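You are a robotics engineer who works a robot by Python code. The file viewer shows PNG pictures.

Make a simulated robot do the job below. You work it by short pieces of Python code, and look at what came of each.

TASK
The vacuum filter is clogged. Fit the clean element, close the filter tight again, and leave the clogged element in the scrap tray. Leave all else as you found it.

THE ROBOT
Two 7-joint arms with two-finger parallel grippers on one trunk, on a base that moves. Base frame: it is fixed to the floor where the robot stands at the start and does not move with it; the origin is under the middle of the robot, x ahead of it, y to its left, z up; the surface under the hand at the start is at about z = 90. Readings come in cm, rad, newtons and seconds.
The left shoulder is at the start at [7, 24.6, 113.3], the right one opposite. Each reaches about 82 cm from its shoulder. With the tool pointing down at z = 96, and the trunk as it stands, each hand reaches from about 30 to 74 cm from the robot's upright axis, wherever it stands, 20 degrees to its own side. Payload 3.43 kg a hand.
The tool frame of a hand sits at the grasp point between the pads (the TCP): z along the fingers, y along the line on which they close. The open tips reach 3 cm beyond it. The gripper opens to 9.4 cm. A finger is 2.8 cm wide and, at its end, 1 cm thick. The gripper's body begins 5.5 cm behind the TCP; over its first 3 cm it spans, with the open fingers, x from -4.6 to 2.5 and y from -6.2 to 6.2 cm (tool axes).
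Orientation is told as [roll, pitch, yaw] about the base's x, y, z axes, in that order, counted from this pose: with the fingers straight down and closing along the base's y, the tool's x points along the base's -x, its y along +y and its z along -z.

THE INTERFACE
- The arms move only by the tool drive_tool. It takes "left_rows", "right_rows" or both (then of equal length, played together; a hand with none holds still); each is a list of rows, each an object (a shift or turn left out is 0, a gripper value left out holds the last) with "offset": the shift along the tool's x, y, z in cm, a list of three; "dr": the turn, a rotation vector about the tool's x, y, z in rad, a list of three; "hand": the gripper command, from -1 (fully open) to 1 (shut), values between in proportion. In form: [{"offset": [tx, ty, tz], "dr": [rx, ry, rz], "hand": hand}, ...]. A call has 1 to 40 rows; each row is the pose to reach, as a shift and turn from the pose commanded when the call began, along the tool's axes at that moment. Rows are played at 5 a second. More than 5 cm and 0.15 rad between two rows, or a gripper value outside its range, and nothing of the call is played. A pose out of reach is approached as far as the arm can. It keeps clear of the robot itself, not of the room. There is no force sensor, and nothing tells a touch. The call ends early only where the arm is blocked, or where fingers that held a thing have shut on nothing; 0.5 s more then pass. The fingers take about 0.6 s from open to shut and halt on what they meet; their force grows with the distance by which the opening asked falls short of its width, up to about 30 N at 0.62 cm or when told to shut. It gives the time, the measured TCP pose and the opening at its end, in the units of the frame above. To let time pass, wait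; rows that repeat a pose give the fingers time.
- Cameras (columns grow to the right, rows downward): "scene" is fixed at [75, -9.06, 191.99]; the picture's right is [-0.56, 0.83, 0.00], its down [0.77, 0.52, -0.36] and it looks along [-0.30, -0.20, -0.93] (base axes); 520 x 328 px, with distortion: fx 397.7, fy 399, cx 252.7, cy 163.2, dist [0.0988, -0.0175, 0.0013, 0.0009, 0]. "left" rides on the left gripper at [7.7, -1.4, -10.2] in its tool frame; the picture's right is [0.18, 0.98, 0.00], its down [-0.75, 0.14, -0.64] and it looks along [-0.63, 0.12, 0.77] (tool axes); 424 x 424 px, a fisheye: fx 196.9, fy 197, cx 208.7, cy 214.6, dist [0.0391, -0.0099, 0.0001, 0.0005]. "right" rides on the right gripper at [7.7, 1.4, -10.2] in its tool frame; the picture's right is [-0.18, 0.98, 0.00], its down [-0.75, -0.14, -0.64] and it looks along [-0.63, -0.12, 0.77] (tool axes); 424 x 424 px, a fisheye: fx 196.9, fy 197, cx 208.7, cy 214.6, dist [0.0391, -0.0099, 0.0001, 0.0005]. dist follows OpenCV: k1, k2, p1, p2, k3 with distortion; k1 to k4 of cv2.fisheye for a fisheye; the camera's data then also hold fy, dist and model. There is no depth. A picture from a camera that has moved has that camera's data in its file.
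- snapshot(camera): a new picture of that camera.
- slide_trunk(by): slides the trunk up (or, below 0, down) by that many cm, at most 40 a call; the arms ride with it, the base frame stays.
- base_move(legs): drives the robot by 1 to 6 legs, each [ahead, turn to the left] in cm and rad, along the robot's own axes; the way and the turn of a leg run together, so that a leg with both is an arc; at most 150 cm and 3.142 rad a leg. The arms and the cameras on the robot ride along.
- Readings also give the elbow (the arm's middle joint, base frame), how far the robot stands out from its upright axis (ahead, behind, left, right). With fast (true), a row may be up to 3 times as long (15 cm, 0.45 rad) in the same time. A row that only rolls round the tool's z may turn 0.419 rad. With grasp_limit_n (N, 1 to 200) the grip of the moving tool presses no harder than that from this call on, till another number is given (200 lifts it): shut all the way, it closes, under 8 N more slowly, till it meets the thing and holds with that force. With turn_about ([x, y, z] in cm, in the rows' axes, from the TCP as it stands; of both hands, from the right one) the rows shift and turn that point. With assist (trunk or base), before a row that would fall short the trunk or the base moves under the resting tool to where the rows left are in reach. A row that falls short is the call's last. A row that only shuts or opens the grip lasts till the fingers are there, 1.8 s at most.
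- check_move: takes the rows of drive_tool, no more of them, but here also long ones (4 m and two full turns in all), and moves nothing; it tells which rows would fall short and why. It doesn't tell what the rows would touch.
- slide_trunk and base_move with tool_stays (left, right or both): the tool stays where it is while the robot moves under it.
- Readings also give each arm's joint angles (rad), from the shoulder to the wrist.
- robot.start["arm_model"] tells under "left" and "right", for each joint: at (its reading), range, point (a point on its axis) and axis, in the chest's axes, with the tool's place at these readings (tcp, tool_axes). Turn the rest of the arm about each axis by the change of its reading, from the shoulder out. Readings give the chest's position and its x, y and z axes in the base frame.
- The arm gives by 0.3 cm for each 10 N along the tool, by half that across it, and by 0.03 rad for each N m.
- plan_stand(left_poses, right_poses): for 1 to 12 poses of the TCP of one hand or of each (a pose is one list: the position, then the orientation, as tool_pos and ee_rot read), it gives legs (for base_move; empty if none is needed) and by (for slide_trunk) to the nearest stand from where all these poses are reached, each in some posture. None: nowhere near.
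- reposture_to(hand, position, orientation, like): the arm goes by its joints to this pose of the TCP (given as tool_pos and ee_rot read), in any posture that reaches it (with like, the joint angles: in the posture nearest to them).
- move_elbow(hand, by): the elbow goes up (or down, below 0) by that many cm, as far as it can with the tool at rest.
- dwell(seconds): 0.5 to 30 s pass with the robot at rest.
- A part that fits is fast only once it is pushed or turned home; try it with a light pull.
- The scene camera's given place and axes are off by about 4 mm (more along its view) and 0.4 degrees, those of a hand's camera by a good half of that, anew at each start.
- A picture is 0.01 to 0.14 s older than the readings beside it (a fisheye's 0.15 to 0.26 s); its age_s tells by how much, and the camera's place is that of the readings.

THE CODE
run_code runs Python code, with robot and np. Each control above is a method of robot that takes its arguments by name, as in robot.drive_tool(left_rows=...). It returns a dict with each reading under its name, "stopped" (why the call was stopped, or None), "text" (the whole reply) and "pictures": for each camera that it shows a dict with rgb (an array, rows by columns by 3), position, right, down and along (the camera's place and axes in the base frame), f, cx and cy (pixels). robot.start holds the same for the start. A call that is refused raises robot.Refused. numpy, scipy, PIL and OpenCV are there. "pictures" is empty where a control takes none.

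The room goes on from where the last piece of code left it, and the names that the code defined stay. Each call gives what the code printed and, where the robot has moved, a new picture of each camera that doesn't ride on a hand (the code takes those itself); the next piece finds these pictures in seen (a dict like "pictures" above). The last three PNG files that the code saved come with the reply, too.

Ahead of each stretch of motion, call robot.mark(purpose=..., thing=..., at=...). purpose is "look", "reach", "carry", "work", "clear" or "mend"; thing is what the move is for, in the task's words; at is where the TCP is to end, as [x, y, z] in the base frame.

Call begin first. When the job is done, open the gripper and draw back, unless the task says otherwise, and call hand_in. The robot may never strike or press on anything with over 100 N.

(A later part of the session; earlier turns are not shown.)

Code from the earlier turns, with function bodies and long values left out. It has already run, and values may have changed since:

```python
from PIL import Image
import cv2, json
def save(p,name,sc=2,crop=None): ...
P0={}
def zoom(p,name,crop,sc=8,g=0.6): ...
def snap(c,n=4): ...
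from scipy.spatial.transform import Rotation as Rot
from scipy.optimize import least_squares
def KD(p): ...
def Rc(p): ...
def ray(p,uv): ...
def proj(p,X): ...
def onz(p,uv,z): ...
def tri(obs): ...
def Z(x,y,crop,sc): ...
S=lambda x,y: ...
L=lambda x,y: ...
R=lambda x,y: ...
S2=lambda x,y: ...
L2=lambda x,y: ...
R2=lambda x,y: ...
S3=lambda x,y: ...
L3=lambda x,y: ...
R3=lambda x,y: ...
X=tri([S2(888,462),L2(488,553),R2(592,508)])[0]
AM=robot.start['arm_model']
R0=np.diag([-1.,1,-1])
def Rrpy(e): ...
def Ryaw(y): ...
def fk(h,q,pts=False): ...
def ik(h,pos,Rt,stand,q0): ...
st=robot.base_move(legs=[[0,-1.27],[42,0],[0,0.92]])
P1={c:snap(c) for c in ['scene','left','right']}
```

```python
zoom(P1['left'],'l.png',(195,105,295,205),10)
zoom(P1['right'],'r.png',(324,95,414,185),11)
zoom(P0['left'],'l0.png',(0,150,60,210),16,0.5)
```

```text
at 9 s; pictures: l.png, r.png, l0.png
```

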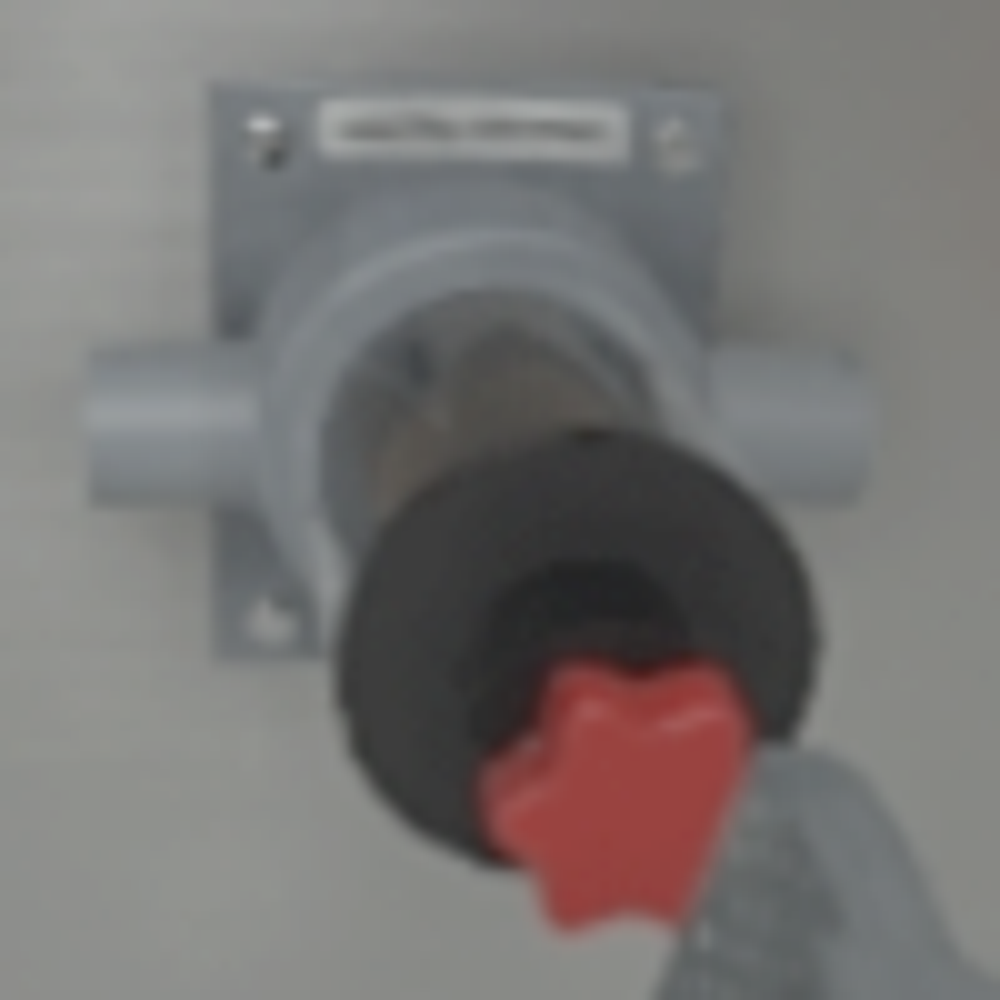

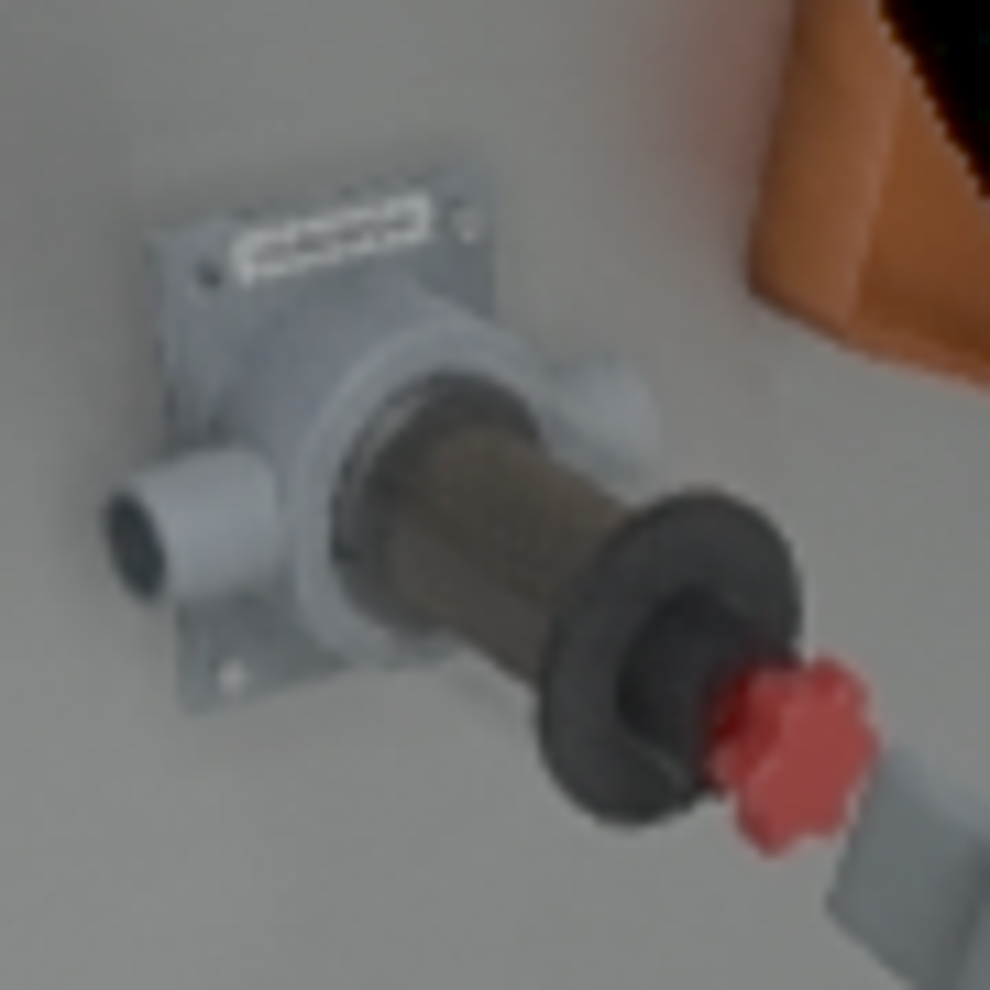

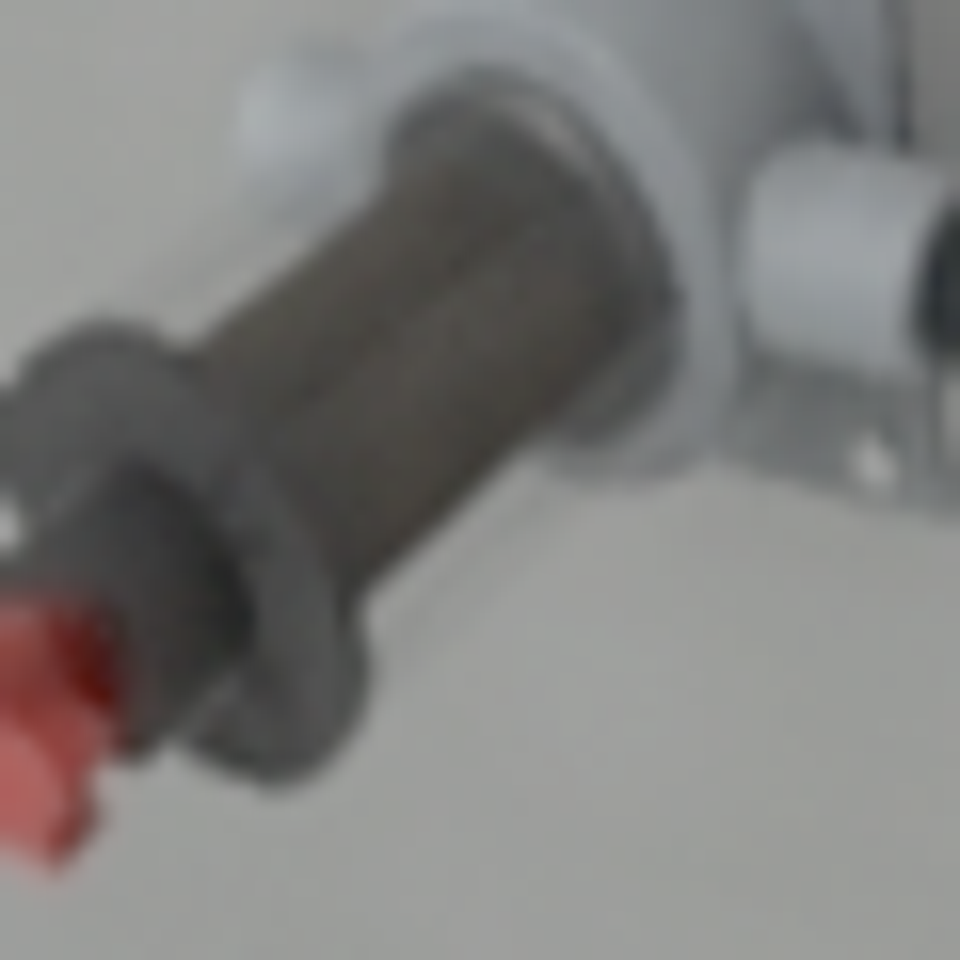

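```python
for PP in (P0,P1):
    for c in PP: PP[c]['cam']=c
_snap=snap
def snap(c,n=4):
    p=_snap(c,n); p['cam']=c; p['st']={k:v for k,v in st.items() if k not in('pictures','text')}; return p
L1=lambda x,y:(P1['left'],Z(x,y,(195,105),10)); R1=lambda x,y:(P1['right'],Z(x,y,(324,95),11))
PT={'cnl':[S(878,500),R(677,138),L(550,185),L1(733,92),R1(492,165)],
'cnr':[S(572,230),R(283,163),L(270,143),L1(208,82),R1(153,234)],
'cfr':[S(148,610),L1(215,660),R1(190,713)],
'cfl':[S(456,905),R(708,540),L(595,622)],
'lab':[S(697,388),L(402,202),R(478,187),L1(473,131),R1(333,240)],
'knob':[S(272,262),R(419,800),L1(640,812),R1(803,760)],
'el':[S2(888,462),L2(488,553),R2(594,510)]}
CAL={c:np.zeros(6) for c in ['scene','left','right']}
def cor(p,cal=None,extra=None):
    e=(CAL if cal is None else cal)[p['cam']]
    if extra is not None: e=e+extra
    Rm=Rc(p); u,_,v=np.linalg.svd(Rm); Rm=u@v
    q=dict(p); q['position']=p['position']+Rm.T@e[:3]
    Rn=Rot.from_rotvec(e[3:]).as_matrix().T@Rm
    q['right'],q['down'],q['along']=Rn; return q
def ba(PT):
    names=list(PT); pics=[]
    for n in names:
        for p,uv in PT[n]:
            if not any(p is q for q in pics): pics.append(p)
    ix={id(p):i for i,p in enumerate(pics)}
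    x0=np.r_[np.zeros(18+6*len(pics)),np.concatenate([tri(PT[n])[0] for n in names])]
    def f(x):
        cal=dict(zip(['scene','left','right'],x[:18].reshape(3,6))); ex=x[18:18+6*len(pics)].reshape(-1,6); X=x[18+6*len(pics):].reshape(-1,3)
        cp=[cor(p,cal,e) for p,e in zip(pics,ex)]
        r=[cal['scene']/[.3,.3,.6,.005,.005,.005],cal['left']/([.2]*3+[.003]*3),cal['right']/([.2]*3+[.003]*3),(ex/([.04]*3+[.001]*3)).ravel()]
        for n,Xi in zip(names,X):
            for p,uv in PT[n]: r.append((proj(cp[ix[id(p)]],Xi)[0]-uv)/0.4)
        return np.concatenate(r)
    s=least_squares(f,x0,loss='soft_l1',f_scale=2); x=s.x
    return dict(zip(['scene','left','right'],x[:18].reshape(3,6))),dict(zip(names,x[18+6*len(pics):].reshape(-1,3))),s
CAL,XP,s=ba(PT)
print(CAL,XP,s.cost,len(s.fun)-len(s.x),sep='\n'); print(s.fun.round(1))
def circ(c,r,z,n=72):
    a=np.linspace(0,2*np.pi,n,endpoint=False); return np.c_[c[0]+r*np.cos(a),c[1]+r*np.sin(a),np.full(n,z)]
def over(p,name,crop,sc,curves,g=0.55,raw=False):
    a=p['rgb'][crop[1]:crop[3],crop[0]:crop[2]].astype(float)/255
    a=np.array(Image.fromarray((a**g*255).astype(np.uint8)).resize((a.shape[1]*sc,a.shape[0]*sc),Image.BICUBIC))
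    cols=[(0,255,0),(255,255,0),(0,255,255),(255,0,255),(255,128,0),(80,80,255),(255,255,255)]
    for i,C in enumerate(curves):
        for u in proj(p if raw else cor(p),C):
            cv2.circle(a,(int(round((u[0]-crop[0]+.5)*sc-.5)),int(round((u[1]-crop[1]+.5)*sc-.5))),1,cols[i%7],-1)
    Image.fromarray(a).save(name)
K=XP['knob']
for uv in [(303,167),(383,232),(352,332),(248,360),(167,292),(205,195)]:
    p,u=S(*uv); d=onz(cor(p),u,K[2])-K; print(np.degrees(np.arctan2(d[1],d[0])),np.hypot(*d[:2]))
for uv in [(582,697),(718,703),(495,812),(563,933)]:
    p,u=L1(*uv); d=onz(cor(p),u,K[2])-K; print(np.degrees(np.arctan2(d[1],d[0])),np.hypot(*d[:2]))
cv=[circ(K,2.4,K[2]),circ(K,2.4,K[2]-1.4),circ(K,4.4,103.5),circ(K,2,103.5),circ(K,2,106.5),circ(K,5,94)]
over(P1['left'],'l.png',(195,105,295,205),10,cv);over(P1['right'],'r.png',(324,95,414,185),11,cv);over(P0['scene'],'s.png',(85,125,185,225),10,cv)
```

```text
{'scene': array([ 0.01 , -0.211,  0.841,  0.008, -0.001, -0.002]), 'left': array([ 0.053,  0.041, -0.058,  0.   , -0.001,  0.004]), 'right': array([ 0.118,  0.081,  0.109, -0.001,  0.001,  0.001])}
{'cnl': array([ 56.346, -47.889,  90.377]), 'cnr': array([ 54.794, -59.746,  90.149]), 'cfr': array([ 69.416, -61.751,  90.345]), 'cfl': array([ 71.048, -50.033,  90.108]), 'lab': array([ 56.683, -53.989,  90.427]), 'knob': array([ 62.942, -54.804, 109.844]), 'el': array([52.716, -6.112, 98.17 ])}
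10.157319076166228
35
[ 0.  -0.7  1.4  1.7 -0.2 -0.3  0.3  0.2 -0.3  0.1 -0.4  1.3  0.6  0.4  0.5 -0.5  0.3  0.4  0.  -0.1  0.1  0.3 -0.  -0.1  0.1 -0.3  0.   0.4  0.3
 -0.1  0.   0.2 -0.1 -0.1 -0.3  0.3  0.  -0.1  0.   0.1  0.1  0.1 -0.   0.4  0.1 -0.5 -0.1  0.3  0.  -0.3  0.3 -0.1 -0.1  0.8  0.2 -0.  -0.7 -0.4
  0.6  0.1 -0.2  0.1 -0.3 -0.8  0.2  0.  -0.1  1.2  0.2 -0.2  0.4  0.  -0.4  0.4 -0.5 -0.2  0.6 -0.2 -0.1 -0.2 -1.3  0.2 -0.3 -0.6  0.5 -0.3  0.2
  0.1  0.1 -0.4  0.5  0.5 -0.3  0.1 -0.6 -0.3  0.9  0.5  0.1 -0.4  0.3  0.8 -0.5 -0.5]
-154.16725295527138 2.3450605322087443
142.36725403147778 2.3928148237638784
83.19278334291671 2.501634008708529
27.790964155158655 2.3132250901743303
-38.38130896258593 2.312256441244487
-99.66176571563307 2.360143422142263
-159.26054325660184 2.2918981847951647
143.79376079202285 2.1839411750007374
-97.58569724213406 2.277237319492227
-30.465015787011293 2.5241879290267337
at 9 s; pictures: l.png, r.png, s.png
```

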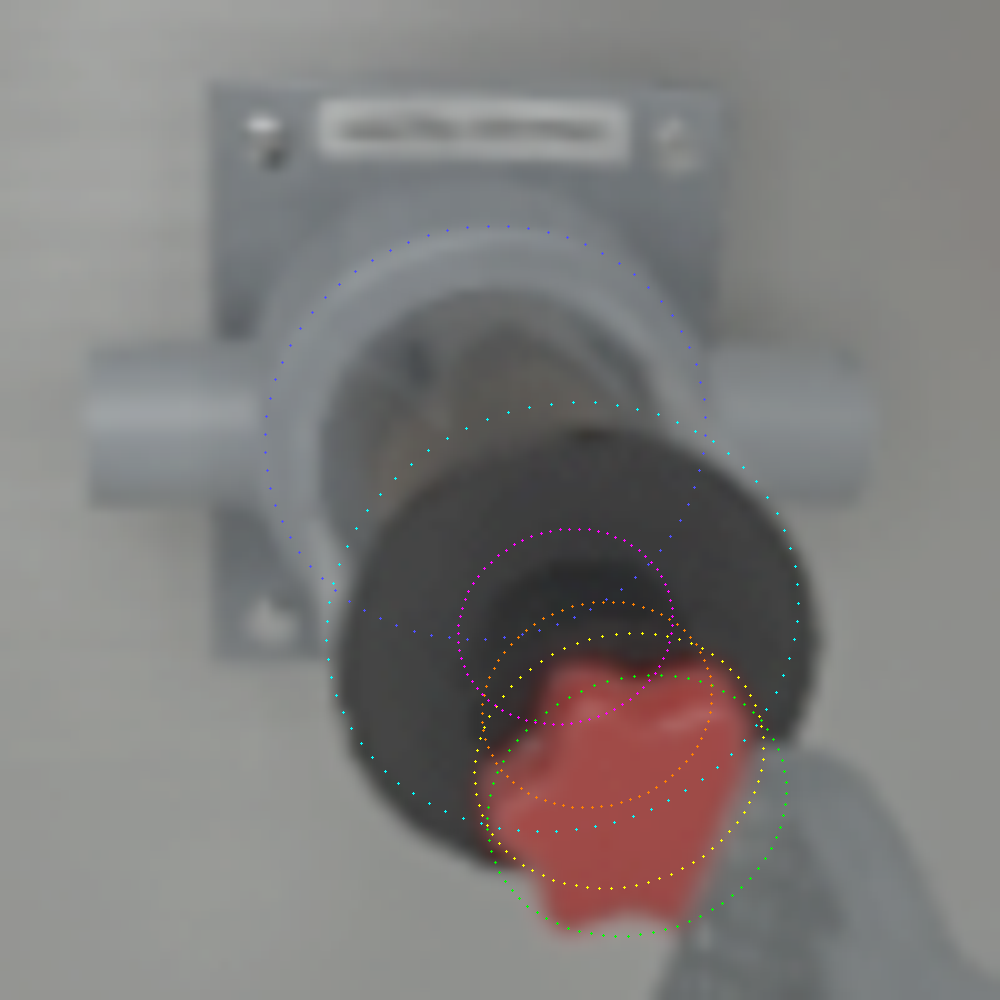

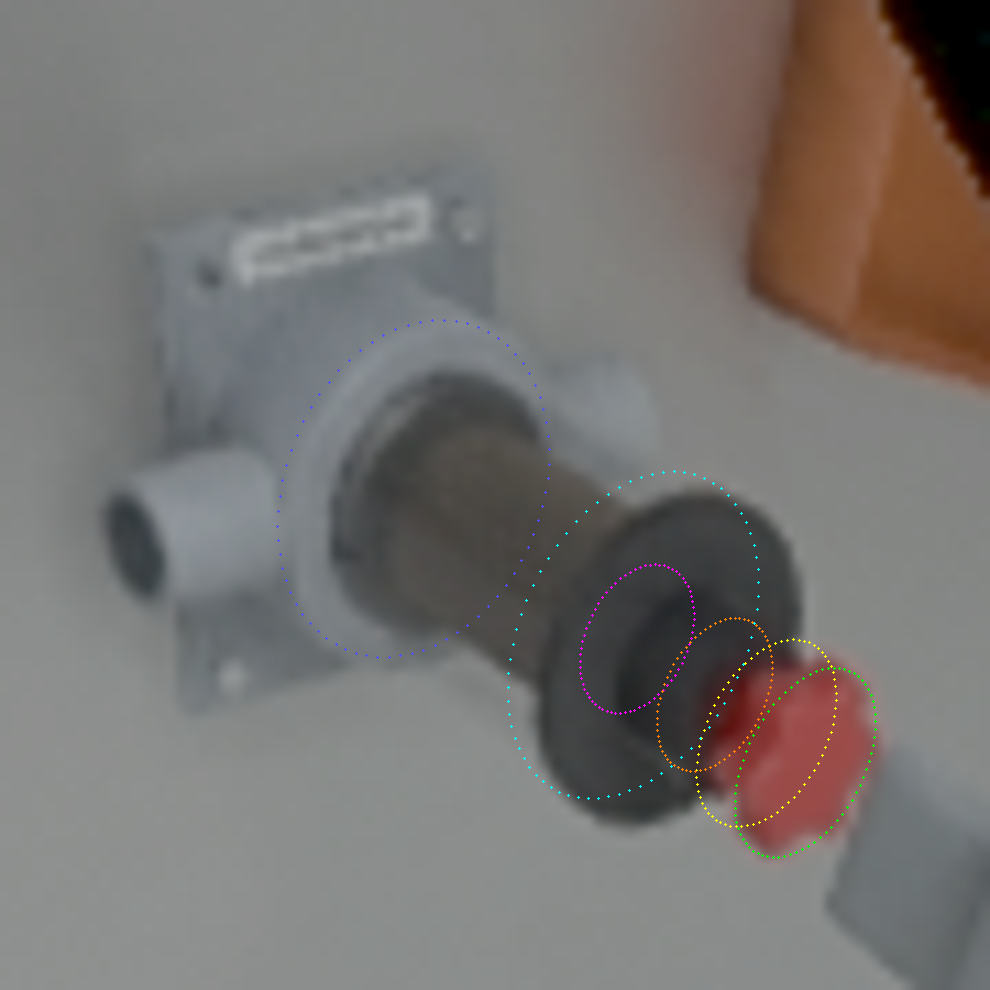

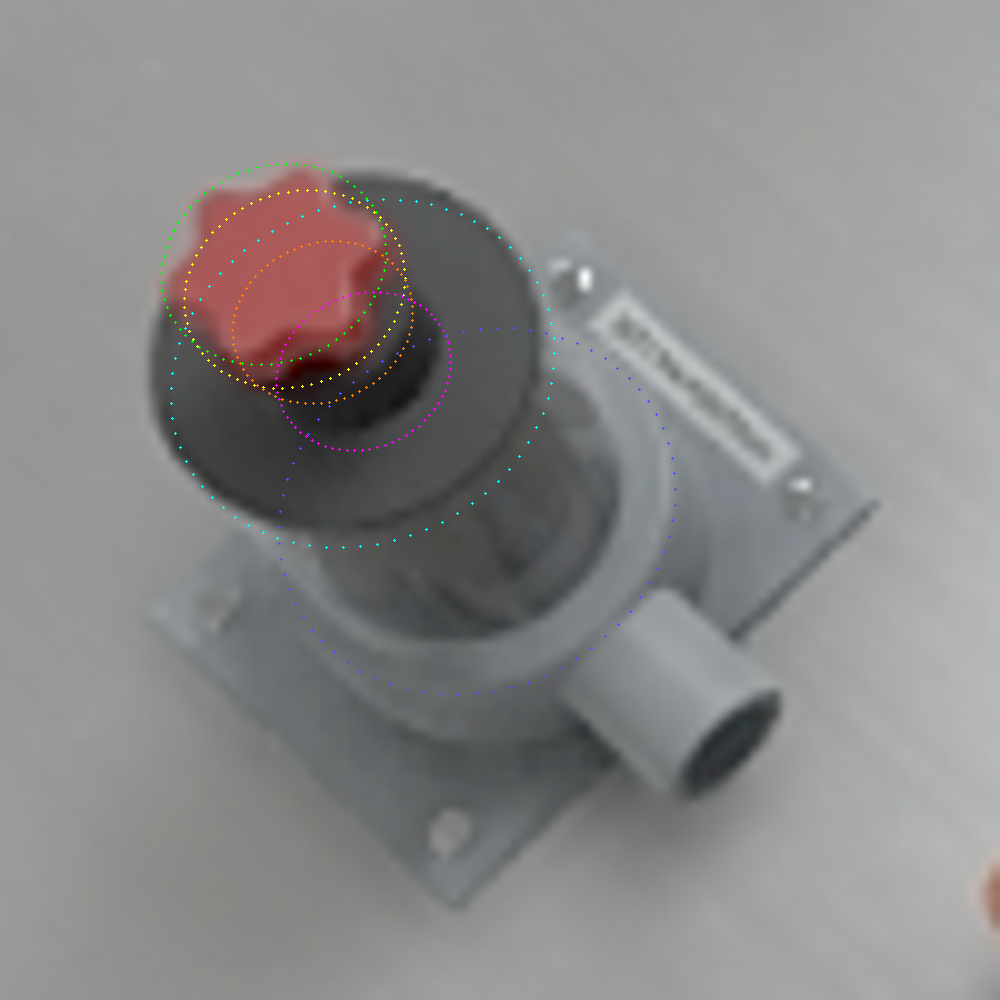

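```python
zoom(P1['right'],'r.png',(80,140,360,280),5)
zoom(P0['left'],'l.png',(60,140,340,280),5)
def pose(h,s=None):
    s=s or st; return np.array(s[h+'_tool_pos']),Rrpy(s[h+'_ee_rot'])
def ontoolplane(p,s,h,uv,y):
    o,d=ray(p,uv); t,Rm=pose(h,s); o=Rm.T@(o-t); d=Rm.T@d; return o+d*(y-o[1])/d[1]
for uv,y in [((287,357),-4.68),((309,412),-4.68),((538,316),4.68),((538,375),4.68)]:
    print(ontoolplane(cor(P1['right']),st,'right',Z(*uv,(0,0),2),y))
cv=[circ(K,2.35,109.85),circ(K,2.35,108.6),circ(K,4.35,105),circ(K,1.95,105),circ(K,1.95,107.6),circ(K,5,94.3)]
over(P0['left'],'l0.png',(0,150,60,210),16,cv)
```

```text
[ 1.789 -4.68   2.294]
[-0.764 -4.68   2.175]
[1.468 4.68  2.777]
[-1.248  4.68   2.981]
at 9 s; pictures: r.png, l.png, l0.png
```

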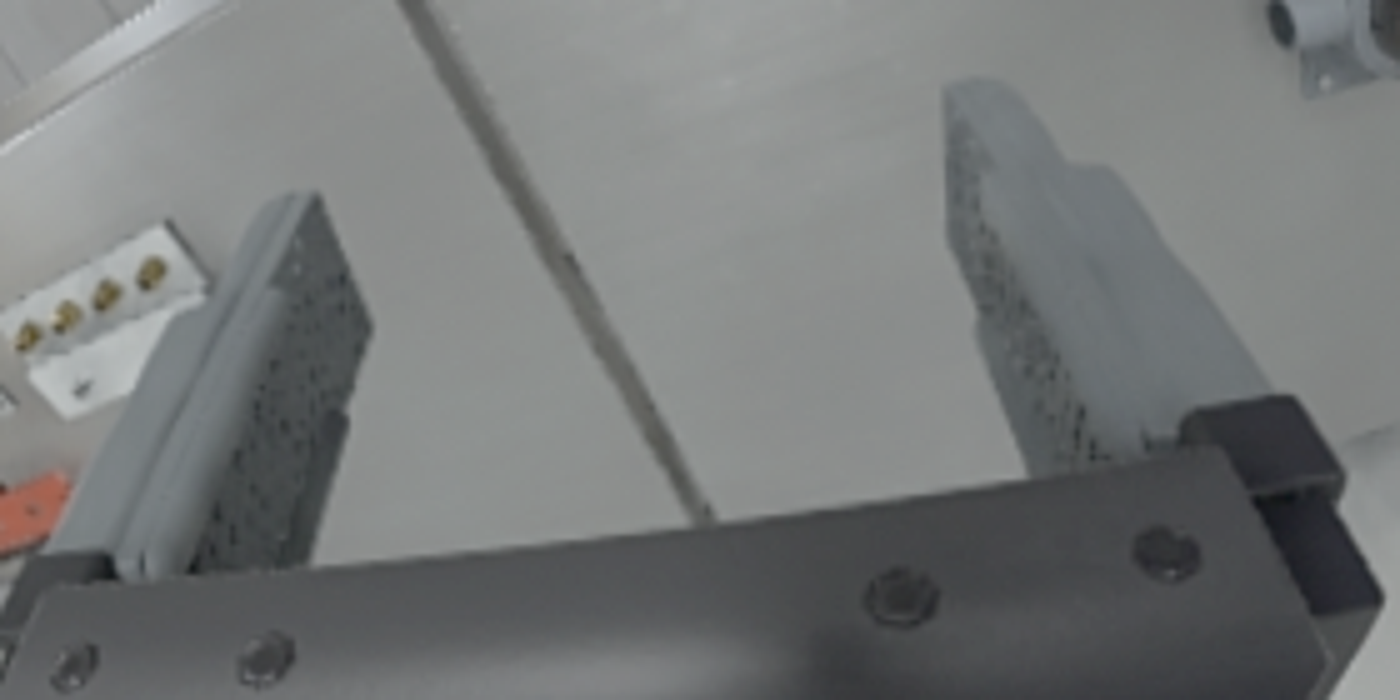

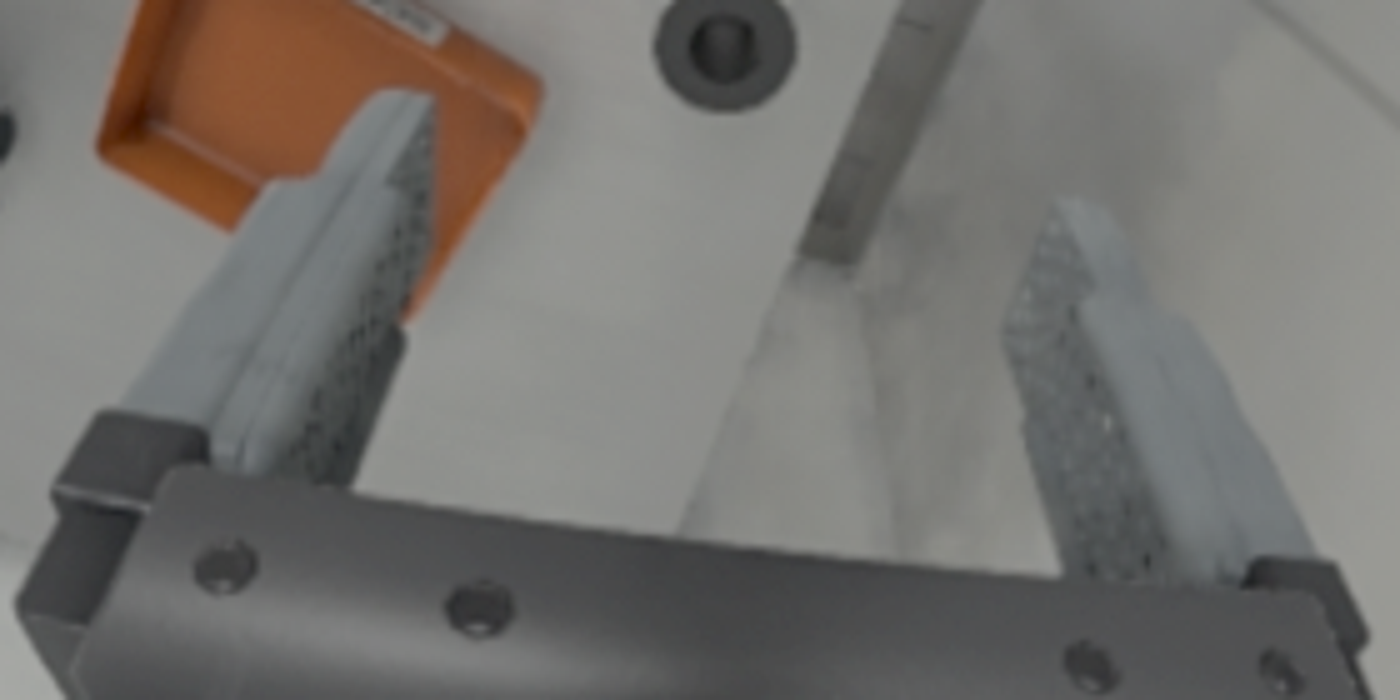

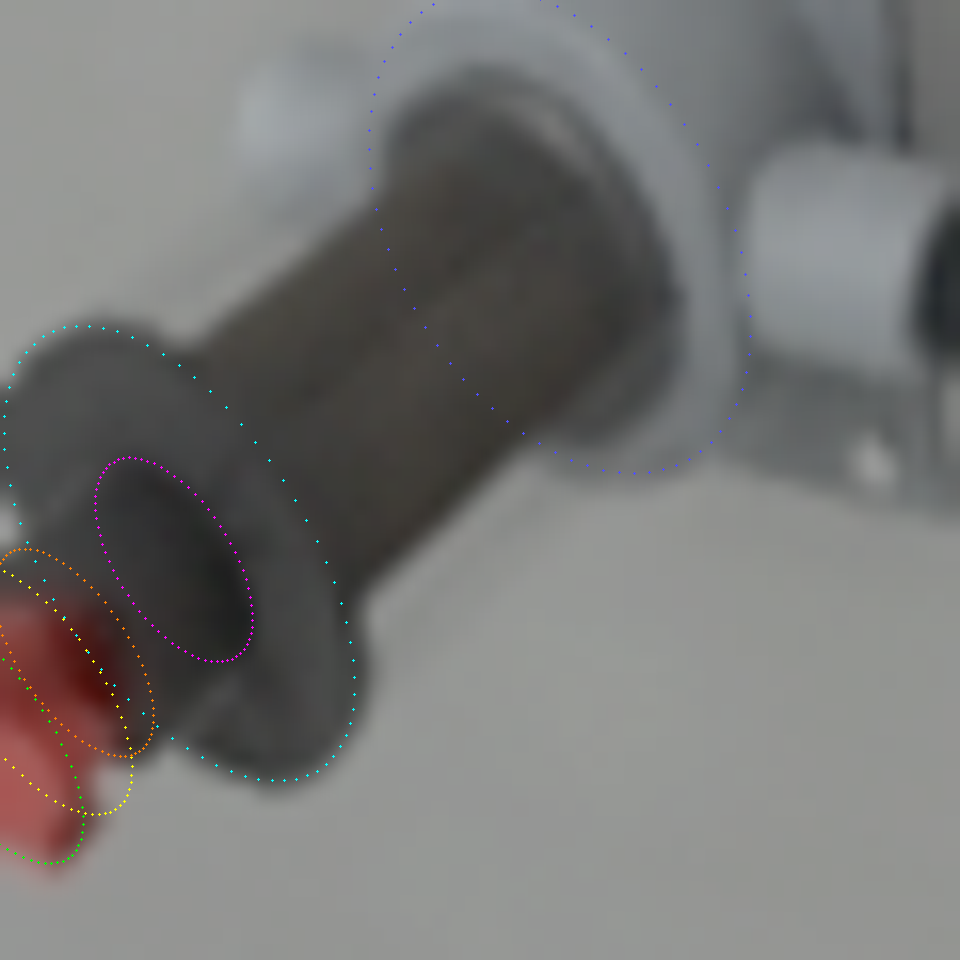

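```python
robot.mark(purpose="reach",thing="vacuum filter",at=[36.5,-92.3,142.6])
st=robot.slide_trunk(by=10); print(st['text'])
P2={c:snap(c) for c in ['left','right']}
CMD={}; HAND={'left':-1.,'right':-1.}
def sync(h,yawnear=None):
    e=np.array(st[h+'_ee_rot'],float)
    if yawnear is None and h in CMD: yawnear=CMD[h][5]
    if yawnear is not None: e[2]+=2*np.pi*round((yawnear-e[2])/(2*np.pi))
    CMD[h]=np.r_[st[h+'_tool_pos'],e]
sync('left');sync('right')
def g2h(g): return float(np.clip(1-2*g/9.4,-1,1))
def torows(h,poses):
    c=CMD[h]; Rm=Rrpy(c[3:6]); rows=[]; prev=np.zeros(3)
    for p in poses:
        rv=Rot.from_matrix(Rm.T@Rrpy(p[3:6])).as_rotvec()
        n=np.linalg.norm(rv)
        if n>1e-6:
            alt=rv*(1-2*np.pi/n)
            if np.linalg.norm(alt-prev)<np.linalg.norm(rv-prev): rv=alt
        prev=rv
        r={'offset':(Rm.T@(np.array(p[:3])-c[:3])).tolist(),'dr':rv.tolist()}
        if len(p)>6: r['hand']=float(np.clip(p[6],-1,1))
        rows.append(r)
    return rows
def path(h,wps,v=4.0,w=0.135,n=None,smooth=1.0):
    # wps: (x,y,z,yaw[,hand[,v]]) ; smooth poly-line
    pts=[np.r_[CMD[h],HAND[h]]]; T=[0]
    for wp in wps:
        p=np.r_[wp[:3],0,0,wp[3],(wp[4] if len(wp)>4 and wp[4] is not None else pts[-1][6])]
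        vv=wp[5] if len(wp)>5 else v
        T.append(T[-1]+max(np.linalg.norm(p[:3]-pts[-1][:3])/vv,abs(p[5]-pts[-1][5])/w,0.5)); pts.append(p)
    pts=np.array(pts); T=np.array(T); tot=T[-1]+2*smooth
    N=max(int(np.ceil(tot)),n or 0); out=[]
    for t in np.linspace(-smooth,T[-1]+smooth,N+1)[1:]:
        ts=t+np.linspace(-smooth,smooth,21)
        out.append([np.interp(ts,T,pts[:,k]).mean() for k in range(7)])
    return np.array(out)
def brief():
    print('t',st['t'],'stopped',st['stopped'],'chest',st['chest position'])
    for h in ('left','right'): print(' ',h,st[h+'_tool_pos'],st[h+'_ee_rot'],'gap',st[h+'_finger_gap'],'q',st[h+'_joint angles'],'cmd',CMD[h])
def go(left=None,right=None,check=False,quiet=False,**kw):
    global st
    a={}
    for h,ps in (('left',left),('right',right)):
        if ps is not None: a[h+'_rows']=torows(h,ps)
    if check:
        print(robot.check_move(**a)['text']); return
    st=robot.drive_tool(**a,**kw)
    for h,ps in (('left',left),('right',right)):
        if ps is not None:
            CMD[h]=np.array(ps[-1][:6],float)
            if len(ps[-1])>6: HAND[h]=float(ps[-1][6])
    if st['stopped']: print(st['text'])
    if not quiet: brief()
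    return st['stopped']
for yw in (-2.723,-1.676):
    pr=path('right',[(50,-76,131,(yw-.34)/2),(K[0],K[1],118,yw,g2h(7))])
    pl=path('left',[(53,-38,130,-.4),(52,-18,122,-.5)],n=len(pr))
    print(len(pr)); go(pl,pr,check=True)
    pr2=np.vstack([pr]+[pr[-1]+[0,0,-7,0,0,a,0] for a in (0,1,2,3,4,4.19,4.6,5,5.24)])
    pl2=np.vstack([pl]+[pl[-1]]*9)
    go(pl2,pr2,check=True)
```

```text
t: 10.9
left_tool_pos: [53.85, -61.27, 135.46]
left_ee_rot: [0.001, 0.001, -0.345]
left_finger_gap: 9.41
left_joint angles: [2.567, -0.188, 0.935, 0.887, 0.403, -2.171, 1.593]
left_elbow: [40.77, -31.45, 145.68]
right_tool_pos: [36.47, -92.34, 142.65]
right_ee_rot: [0.0, -0.001, -0.344]
right_finger_gap: 9.36
right_joint angles: [2.96, -0.126, -0.716, 1.283, 1.03, -2.253, 0.161]
right_elbow: [18.28, -65.9, 151.3]
trunk travel left (down, up): [-81.3, 2.7]
robot x, y, heading: [12.82, -39.45, -0.348]
stands out: [51.7, 27.2, 31.0, 48.0]
chest position: [12.61, -39.42, 123.38]
chest axes: [[0.9413, -0.3377, -0.0004], [0.3377, 0.9413, 0.0001], [0.0003, -0.0003, 1.0]]
20
right hand would fall short: row 6, 7, 8, 9, 10, 11, 12, 13, 14, 15, 16, 17, 18, 19, 20 (row 6: the arm would meet the robot's body; short by 0.9 cm and 0.052 rad; no clear posture reaches the last pose from here; it does with the base 20.0 cm ahead and 0.0 to the left; it does with the tool turned by [0.471, 0.209, 0.0] rad about the base axes; with assist the robot looks for a place from which the rows are in reach)
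right hand would fall short: row 6, 7, 8, 9, 10, 11, 12, 13, 14, 15, 16, 17, 18, 19, 20, 21, 22, 23, 24, 25, 26, 27, 28, 29 (row 6: the arm would meet the robot's body; short by 0.9 cm and 0.052 rad; another posture of the arm reaches the last pose; with assist the robot looks for a place from which the rows are in reach)
16
right hand would fall short: row 5, 6, 7, 8, 9, 10, 11, 12, 13, 14, 15, 16 (row 5: the arm would meet the robot's body; short by 2.0 cm and 0.052 rad; no clear posture reaches the last pose from here; it does with the base 20.0 cm ahead and 0.0 to the left; with assist the robot looks for a place from which the rows are in reach)
right hand would fall short: row 5, 6, 7, 8, 9, 10, 11, 12, 13, 14, 15, 16, 17, 18, 19, 20, 21, 22, 23, 24, 25 (row 5: the arm would meet the robot's body; short by 2.0 cm and 0.052 rad; another posture of the arm reaches the last pose; with assist the robot looks for a place from which the rows are in reach)
at 11 s; pictures: scene
```

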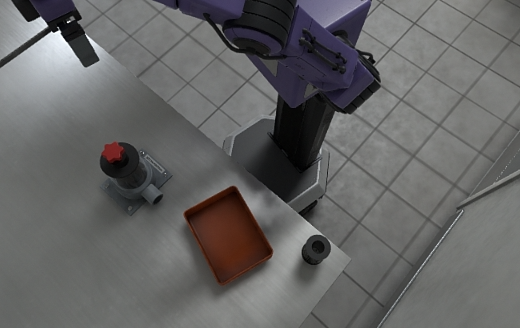

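```python
def campred(h,pos,yaw):
    p=dict(P2[h]); t,Rm=pose(h,P2[h]['st']); Rn=Ryaw(yaw); M=Rn@Rm.T
    p['position']=np.array(pos)+M@(p['position']-t)
    for k in('right','down','along'): p[k]=M@p[k]
    return p
for pos,yw in [((56,-22,117),-.35),((56,-22,117),-.5),((56,-22,117),-.2),((56,-24,120),-.4)]:
    print(pos,yw,proj(campred('left',pos,yw),[K,K+[0,0,4],XP['el']]).ravel())
pl=path('left',[(55,-42,130,-.35),(56,-22,118,-.35)]); go(pl,check=True)
```

```text
(56, -22, 117) -0.35 [ 33.592 238.642  22.338 255.492 310.799  99.045]
(56, -22, 117) -0.5 [ 53.131 256.107  43.678 273.191 306.665  83.675]
(56, -22, 117) -0.2 [ 15.601 218.228   2.371 234.661 312.283 114.343]
(56, -24, 120) -0.4 [ 53.504 232.057  42.962 248.094 312.542  91.079]
every row is in reach
at 11 s; pictures: scene
```

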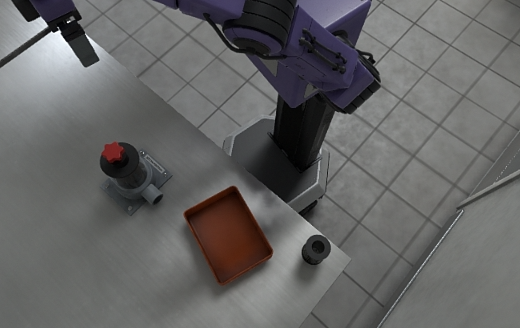

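```python
robot.mark(purpose="clear",thing="vacuum filter",at=[56,-24,117])
go(path('left',[(55,-42,129,-.38),(56,-24,117,-.40)]))
P3={c:snap(c) for c in ['left']}
save(P3['left'],'l.png')
for yw in (-2.723,-1.676):
    pr=path('right',[(50,-76,131,(yw-.34)/2),(K[0],K[1],118,yw,g2h(7))])
    print(len(pr)); go(None,pr,check=True)
    pr2=np.vstack([pr]+[pr[-1]+[0,0,-7,0,0,a,0] for a in (0,1,2,3,4,4.19,4.6,5,5.24)])
    go(None,pr2,check=True)
```

```text
t 14.2 stopped None chest [12.62, -39.36, 123.37]
  left [56.08, -24.03, 116.96] [0.0, -0.001, -0.4] gap 9.41 q [2.634, 1.372, 0.895, 2.283, -0.44, -2.155, 1.567] cmd [ 56.  -24.  117.    0.    0.   -0.4]
  right [36.35, -92.32, 142.67] [0.0, -0.001, -0.344] gap 9.36 q [2.96, -0.126, -0.716, 1.285, 1.028, -2.251, 0.159] cmd [ 36.47  -92.34  142.65    0.     -0.001  -0.344]
20
right hand would fall short: row 6, 7, 8, 9, 10, 11, 12, 13, 14, 15, 16, 17, 18, 19, 20 (row 6: the arm would meet the robot's body; short by 0.9 cm and 0.052 rad; another posture of the arm reaches the last pose; with assist the robot looks for a place from which the rows are in reach)
right hand would fall short: row 6, 7, 8, 9, 10, 11, 12, 13, 14, 15, 16, 17, 18, 19, 20, 21, 22, 23, 24, 25, 26, 27, 28, 29 (row 6: the arm would meet the robot's body; short by 0.9 cm and 0.052 rad; another posture of the arm reaches the last pose; with assist the robot looks for a place from which the rows are in reach)
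16
right hand would fall short: row 5, 6, 7, 8, 9, 10, 11, 12, 13, 14, 15, 16 (row 5: the arm would meet the robot's body; short by 2.0 cm and 0.052 rad; another posture of the arm reaches the last pose; with assist the robot looks for a place from which the rows are in reach)
right hand would fall short: row 5, 6, 7, 8, 9, 10, 11, 12, 13, 14, 15, 16, 17, 18, 19, 20, 21, 22, 23, 24, 25 (row 5: the arm would meet the robot's body; short by 2.0 cm and 0.052 rad; another posture of the arm reaches the last pose; with assist the robot looks for a place from which the rows are in reach)
at 14 s; pictures: scene, l.png
```

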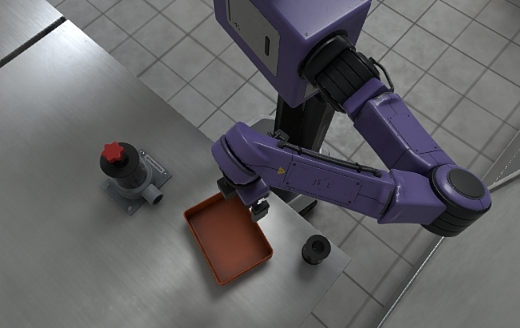

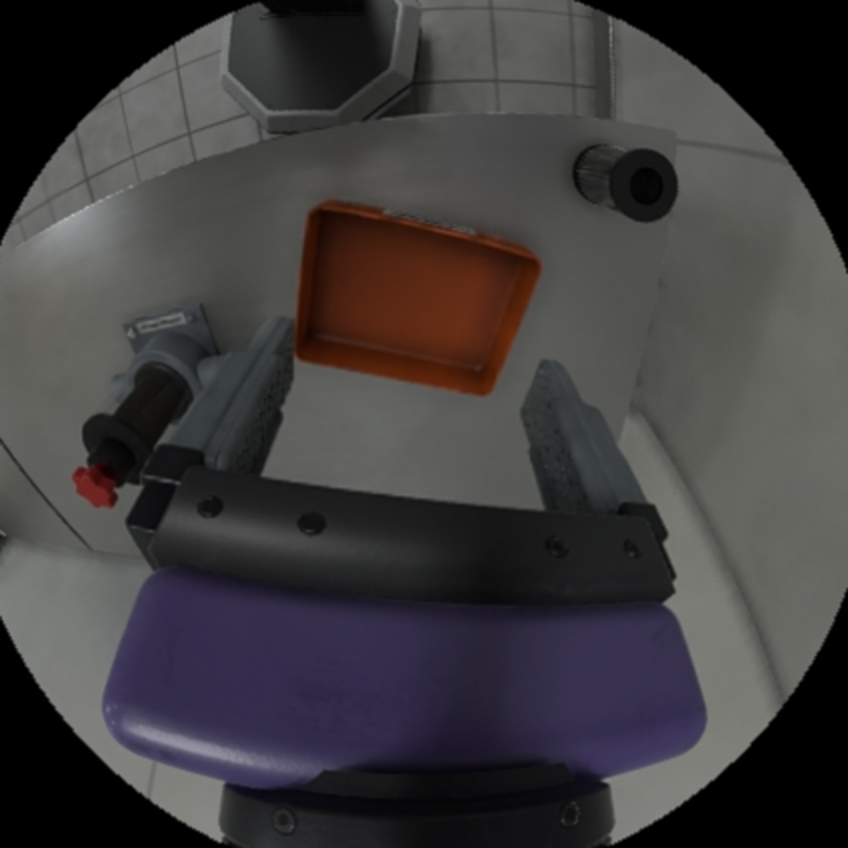

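```python
print(st['left_elbow'],st['right_elbow'])
stand=(12.62,-39.4,-0.344,123.37)
for q0 in ([2.5,0,-.3,1.5,.5,-1.3,2],[2.3,0.4,-.9,1.5,.6,-1.6,1.5],[2.0,0.6,-1.3,1.5,.8,-1.9,1.5]):
    for yw in (-2.723,):
        print(ik('right',(K[0],K[1],118),Ryaw(yw),stand,np.array(q0)))
for mid in [(44,-88,124),(55,-82,126),(40,-92,120),(52,-90,130)]:
    pr=path('right',[mid+(-1.2,),(K[0],K[1],118,-2.723,g2h(7))])
    print(mid,len(pr)); go(None,pr,check=True)
over(P3['left'],'l.png',(25,190,105,270),12,cv)
zoom(P3['left'],'l2.png',(25,190,105,270),12,0.45)
```

```text
[42.05, 5.95, 129.51] [18.54, -65.88, 151.57]
(array([ 2.688, -0.371,  0.282,  1.419,  0.668, -1.312,  2.972]), np.float64(4.860777894909489), array([ 28.112, -59.109, 146.118]))
(array([ 2.688, -0.371,  0.282,  1.419,  0.668, -1.312,  2.972]), np.float64(4.86077789513095), array([ 28.112, -59.109, 146.118]))
(array([ 2.688, -0.371,  0.282,  1.419,  0.668, -1.312,  2.972]), np.float64(4.860777896346909), array([ 28.112, -59.109, 146.118]))
(44, -88, 124) 20
right hand would fall short: row 18, 19, 20 (row 18: the arm would meet the robot's body; short by 1.7 cm and 0.07 rad; another posture of the arm reaches the last pose; with assist the robot looks for a place from which the rows are in reach)
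(55, -82, 126) 21
right hand would fall short: row 19, 20, 21 (row 19: the arm would meet the robot's body; short by 2.2 cm and 0.105 rad; another posture of the arm reaches the last pose; with assist the robot looks for a place from which the rows are in reach)
(40, -92, 120) 20
right hand would fall short: row 18, 19, 20 (row 18: the arm would meet the robot's body; short by 1.8 cm and 0.07 rad; another posture of the arm reaches the last pose; with assist the robot looks for a place from which the rows are in reach)
(52, -90, 130) 20
right hand would fall short: row 18, 19, 20 (row 18: the arm would meet the robot's body; short by 2.1 cm and 0.087 rad; another posture of the arm reaches the last pose; with assist the robot looks for a place from which the rows are in reach)
at 14 s; pictures: scene, l.png, l2.png
```

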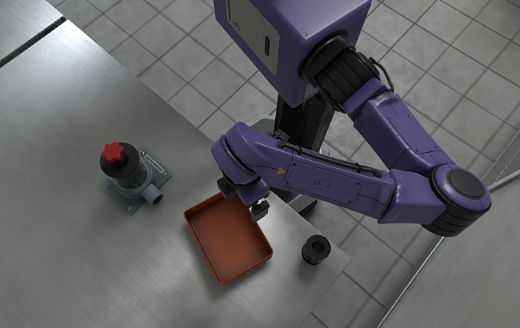

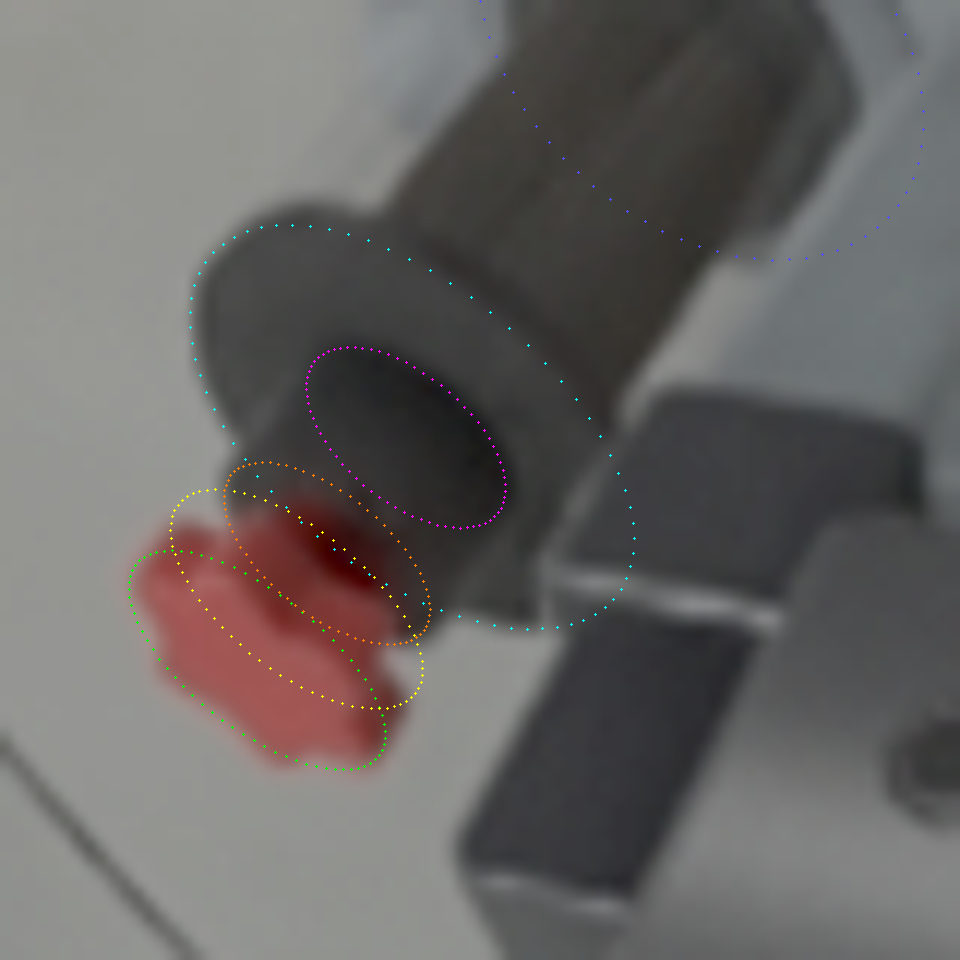

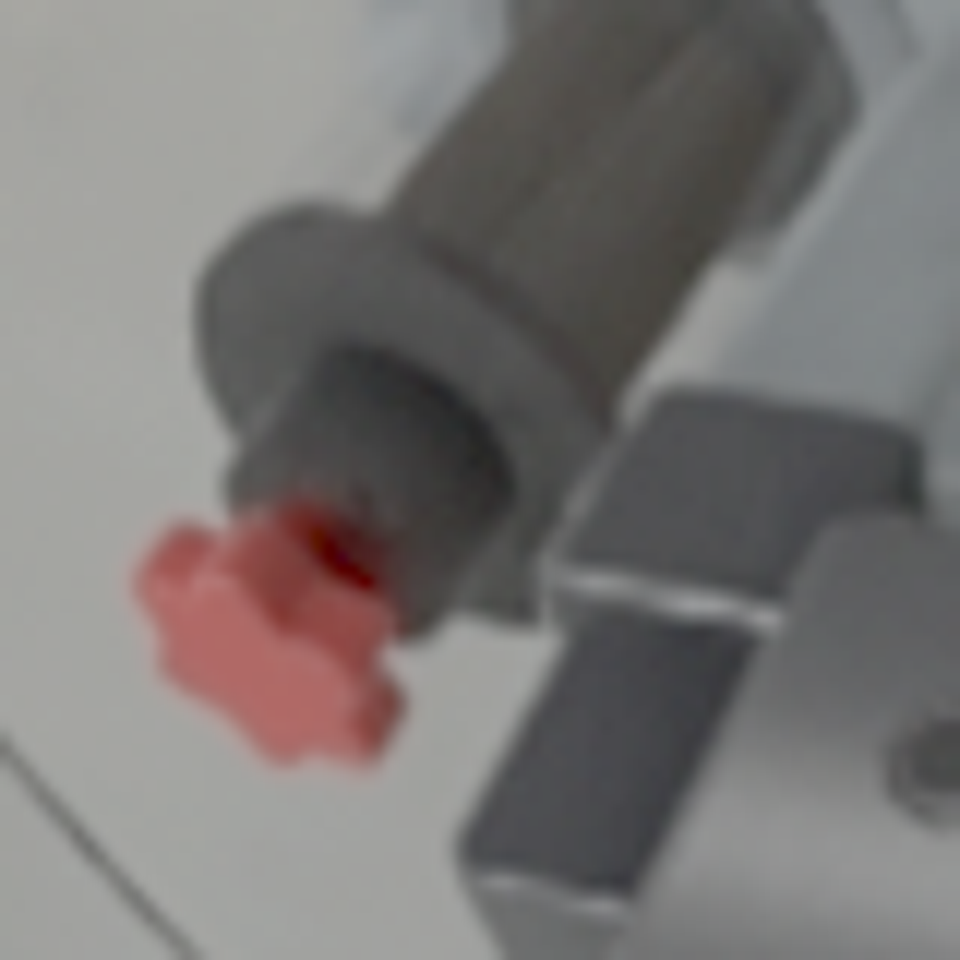

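```python
def ik3(h,pos,yaw,q3,q0):
    Rb=Rot.from_euler('z',stand[2]).as_matrix(); o=np.array([stand[0],stand[1],stand[3]])
    pc=Rb.T@(np.array(pos)-o); Rcx=Rb.T@Ryaw(yaw)
    def f(q):
        p,Rm=fk(h,q); return np.r_[p-pc,30*Rot.from_matrix(Rm@Rcx.T).as_rotvec(),10*(q[2]-q3)]
    s=least_squares(f,q0,method='lm'); return s.x,round(np.linalg.norm(s.fun),2),Rb@fk(h,s.x,True)[2][3]+o
for z in (119,111):
  for q3 in (0,-.3,-.6,-.9,-1.2):
    print(z,ik3('right',(K[0],K[1],z),-1.676,q3,np.array([2.3,0.4,-.9,1.5,.6,-1.6,1.0])))
```

```text
119 (array([ 4.179, -2.121,  0.345,  1.337,  3.663, -3.142,  2.928]), np.float64(5.03), array([ 33.338, -47.296, 117.643]))
119 (array([ 4.07 , -2.139,  0.209,  1.395,  3.708, -3.142,  2.94 ]), np.float64(7.13), array([ 32.792, -47.198, 116.055]))
119 (array([ 2.486, -1.002, -0.6  ,  1.194,  1.756, -1.968,  2.004]), np.float64(0.0), array([ 30.405, -46.947, 135.358]))
119 (array([ 2.324, -1.09 , -0.9  ,  1.194,  2.002, -2.112,  2.045]), np.float64(0.0), array([ 30.995, -45.995, 132.6  ]))
119 (array([ 2.133, -1.138, -1.2  ,  1.194,  2.216, -2.243,  2.106]), np.float64(0.0), array([ 31.576, -45.638, 130.284]))
111 (array([ 3.976, -2.249,  0.158,  1.336,  3.86 , -3.142,  3.   ]), np.float64(2.14), array([ 33.181, -49.279, 113.088]))
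111 (array([ 2.507, -0.94 , -0.3  ,  1.294,  1.434, -1.598,  1.861]), np.float64(0.0), array([ 30.678, -47.723, 136.03 ]))
111 (array([ 2.378, -1.083, -0.6  ,  1.294,  1.718, -1.758,  1.862]), np.float64(0.0), array([ 30.726, -45.693, 132.556]))
111 (array([ 2.197, -1.167, -0.9  ,  1.294,  1.929, -1.889,  1.892]), np.float64(0.0), array([ 30.898, -44.777, 129.805]))
111 (array([ 1.988, -1.212, -1.2  ,  1.294,  2.1  , -1.999,  1.933]), np.float64(0.0), array([ 31.109, -44.404, 127.577]))
at 14 s; pictures: none, as the robot has not moved
```

```python
for z in (119,111):
  for q3 in (.3,.6,.9,1.2,1.5):
    print(z,ik3('right',(K[0],K[1],z),-1.676,q3,np.array([2.3,0.2,.9,1.3,0,-1.6,2.0])))
pr=path('right',[(52,-86,128,-1),(K[0],K[1],118,-1.676,g2h(7))])
print(len(pr)); go(None,pr,check=True)
```

```text
119 (array([ 2.599, -0.426,  0.3  ,  1.194,  0.648, -1.546,  2.217]), np.float64(0.0), array([ 30.119, -58.24 , 144.19 ]))
119 (array([ 2.486, -0.202,  0.6  ,  1.194,  0.233, -1.55 ,  2.444]), np.float64(0.0), array([ 31.325, -64.322, 144.107]))
119 (array([ 2.324, -0.029,  0.9  ,  1.194, -0.106, -1.658,  2.682]), np.float64(0.0), array([ 32.982, -69.488, 141.784]))
119 (array([ 2.133,  0.081,  1.2  ,  1.194, -0.356, -1.838,  2.901]), np.float64(0.0), array([ 34.734, -73.022, 137.992]))
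119 (array([ 1.93 ,  0.126,  1.5  ,  1.194, -0.531, -2.068,  3.105]), np.float64(0.0), array([ 36.367, -74.813, 133.418]))
111 (array([ 2.507, -0.454,  0.3  ,  1.294,  0.548, -1.305,  2.13 ]), np.float64(0.0), array([ 31.894, -58.115, 142.353]))
111 (array([ 2.377, -0.199,  0.6  ,  1.294,  0.064, -1.324,  2.412]), np.float64(0.0), array([ 33.312, -65.142, 141.948]))
111 (array([ 2.197, -0.005,  0.9  ,  1.294, -0.31 , -1.469,  2.681]), np.float64(0.0), array([ 34.823, -70.885, 138.849]))
111 (array([ 1.988,  0.115,  1.2  ,  1.294, -0.568, -1.682,  2.9  ]), np.float64(0.0), array([ 36.133, -74.584, 134.203]))
111 (array([ 1.768,  0.164,  1.5  ,  1.294, -0.746, -1.934,  3.084]), np.float64(0.0), array([ 37.138, -76.263, 128.869]))
17
every row is in reach
at 14 s; pictures: scene
```

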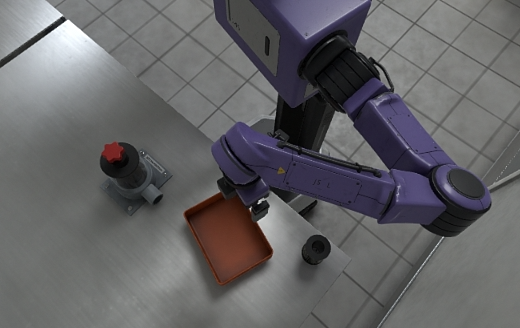

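```python
pr=path('right',[(52,-86,128,-1),(K[0]-.5,K[1]-3,118.5,-1.63,g2h(7)),(K[0],K[1],115,-1.676,g2h(6.6),2.5)])
r=robot.check_move(right_rows=torows('right',pr)); print(r['text'])
if r['text'].startswith('every'):
    robot.mark(purpose="reach",thing="filter knob",at=[K[0],K[1],111.1])
    go(None,pr)
    P4={c:snap(c) for c in ['left','right']}
    save(P4['right'],'r.png')
    over(P4['right'],'r2.png',(130,100,290,260),6,cv)
    over(P4['left'],'l.png',(5,190,105,290),10,cv)
    go(None,np.array([pr[-1]+[0,0,-4,0,0,a,0] for a in (0,1,2,3,4,4.19,4.6,5,5.24)]),check=True)
```

```text
every row is in reach
t 18.2 stopped None chest [12.64, -39.32, 123.34]
  left [56.07, -23.93, 116.83] [0.0, -0.001, -0.4] gap 9.41 q [2.634, 1.372, 0.895, 2.281, -0.438, -2.157, 1.569] cmd [ 56.  -24.  117.    0.    0.   -0.4]
  right [63.04, -54.64, 115.02] [0.001, -0.003, -1.67] gap 6.77 q [2.471, -0.251, 0.538, 1.251, 0.241, -1.419, 2.363] cmd [ 62.942 -54.804 115.      0.      0.     -1.676]
every row is in reach
at 18 s; pictures: scene, r.png, r2.png, l.png
```

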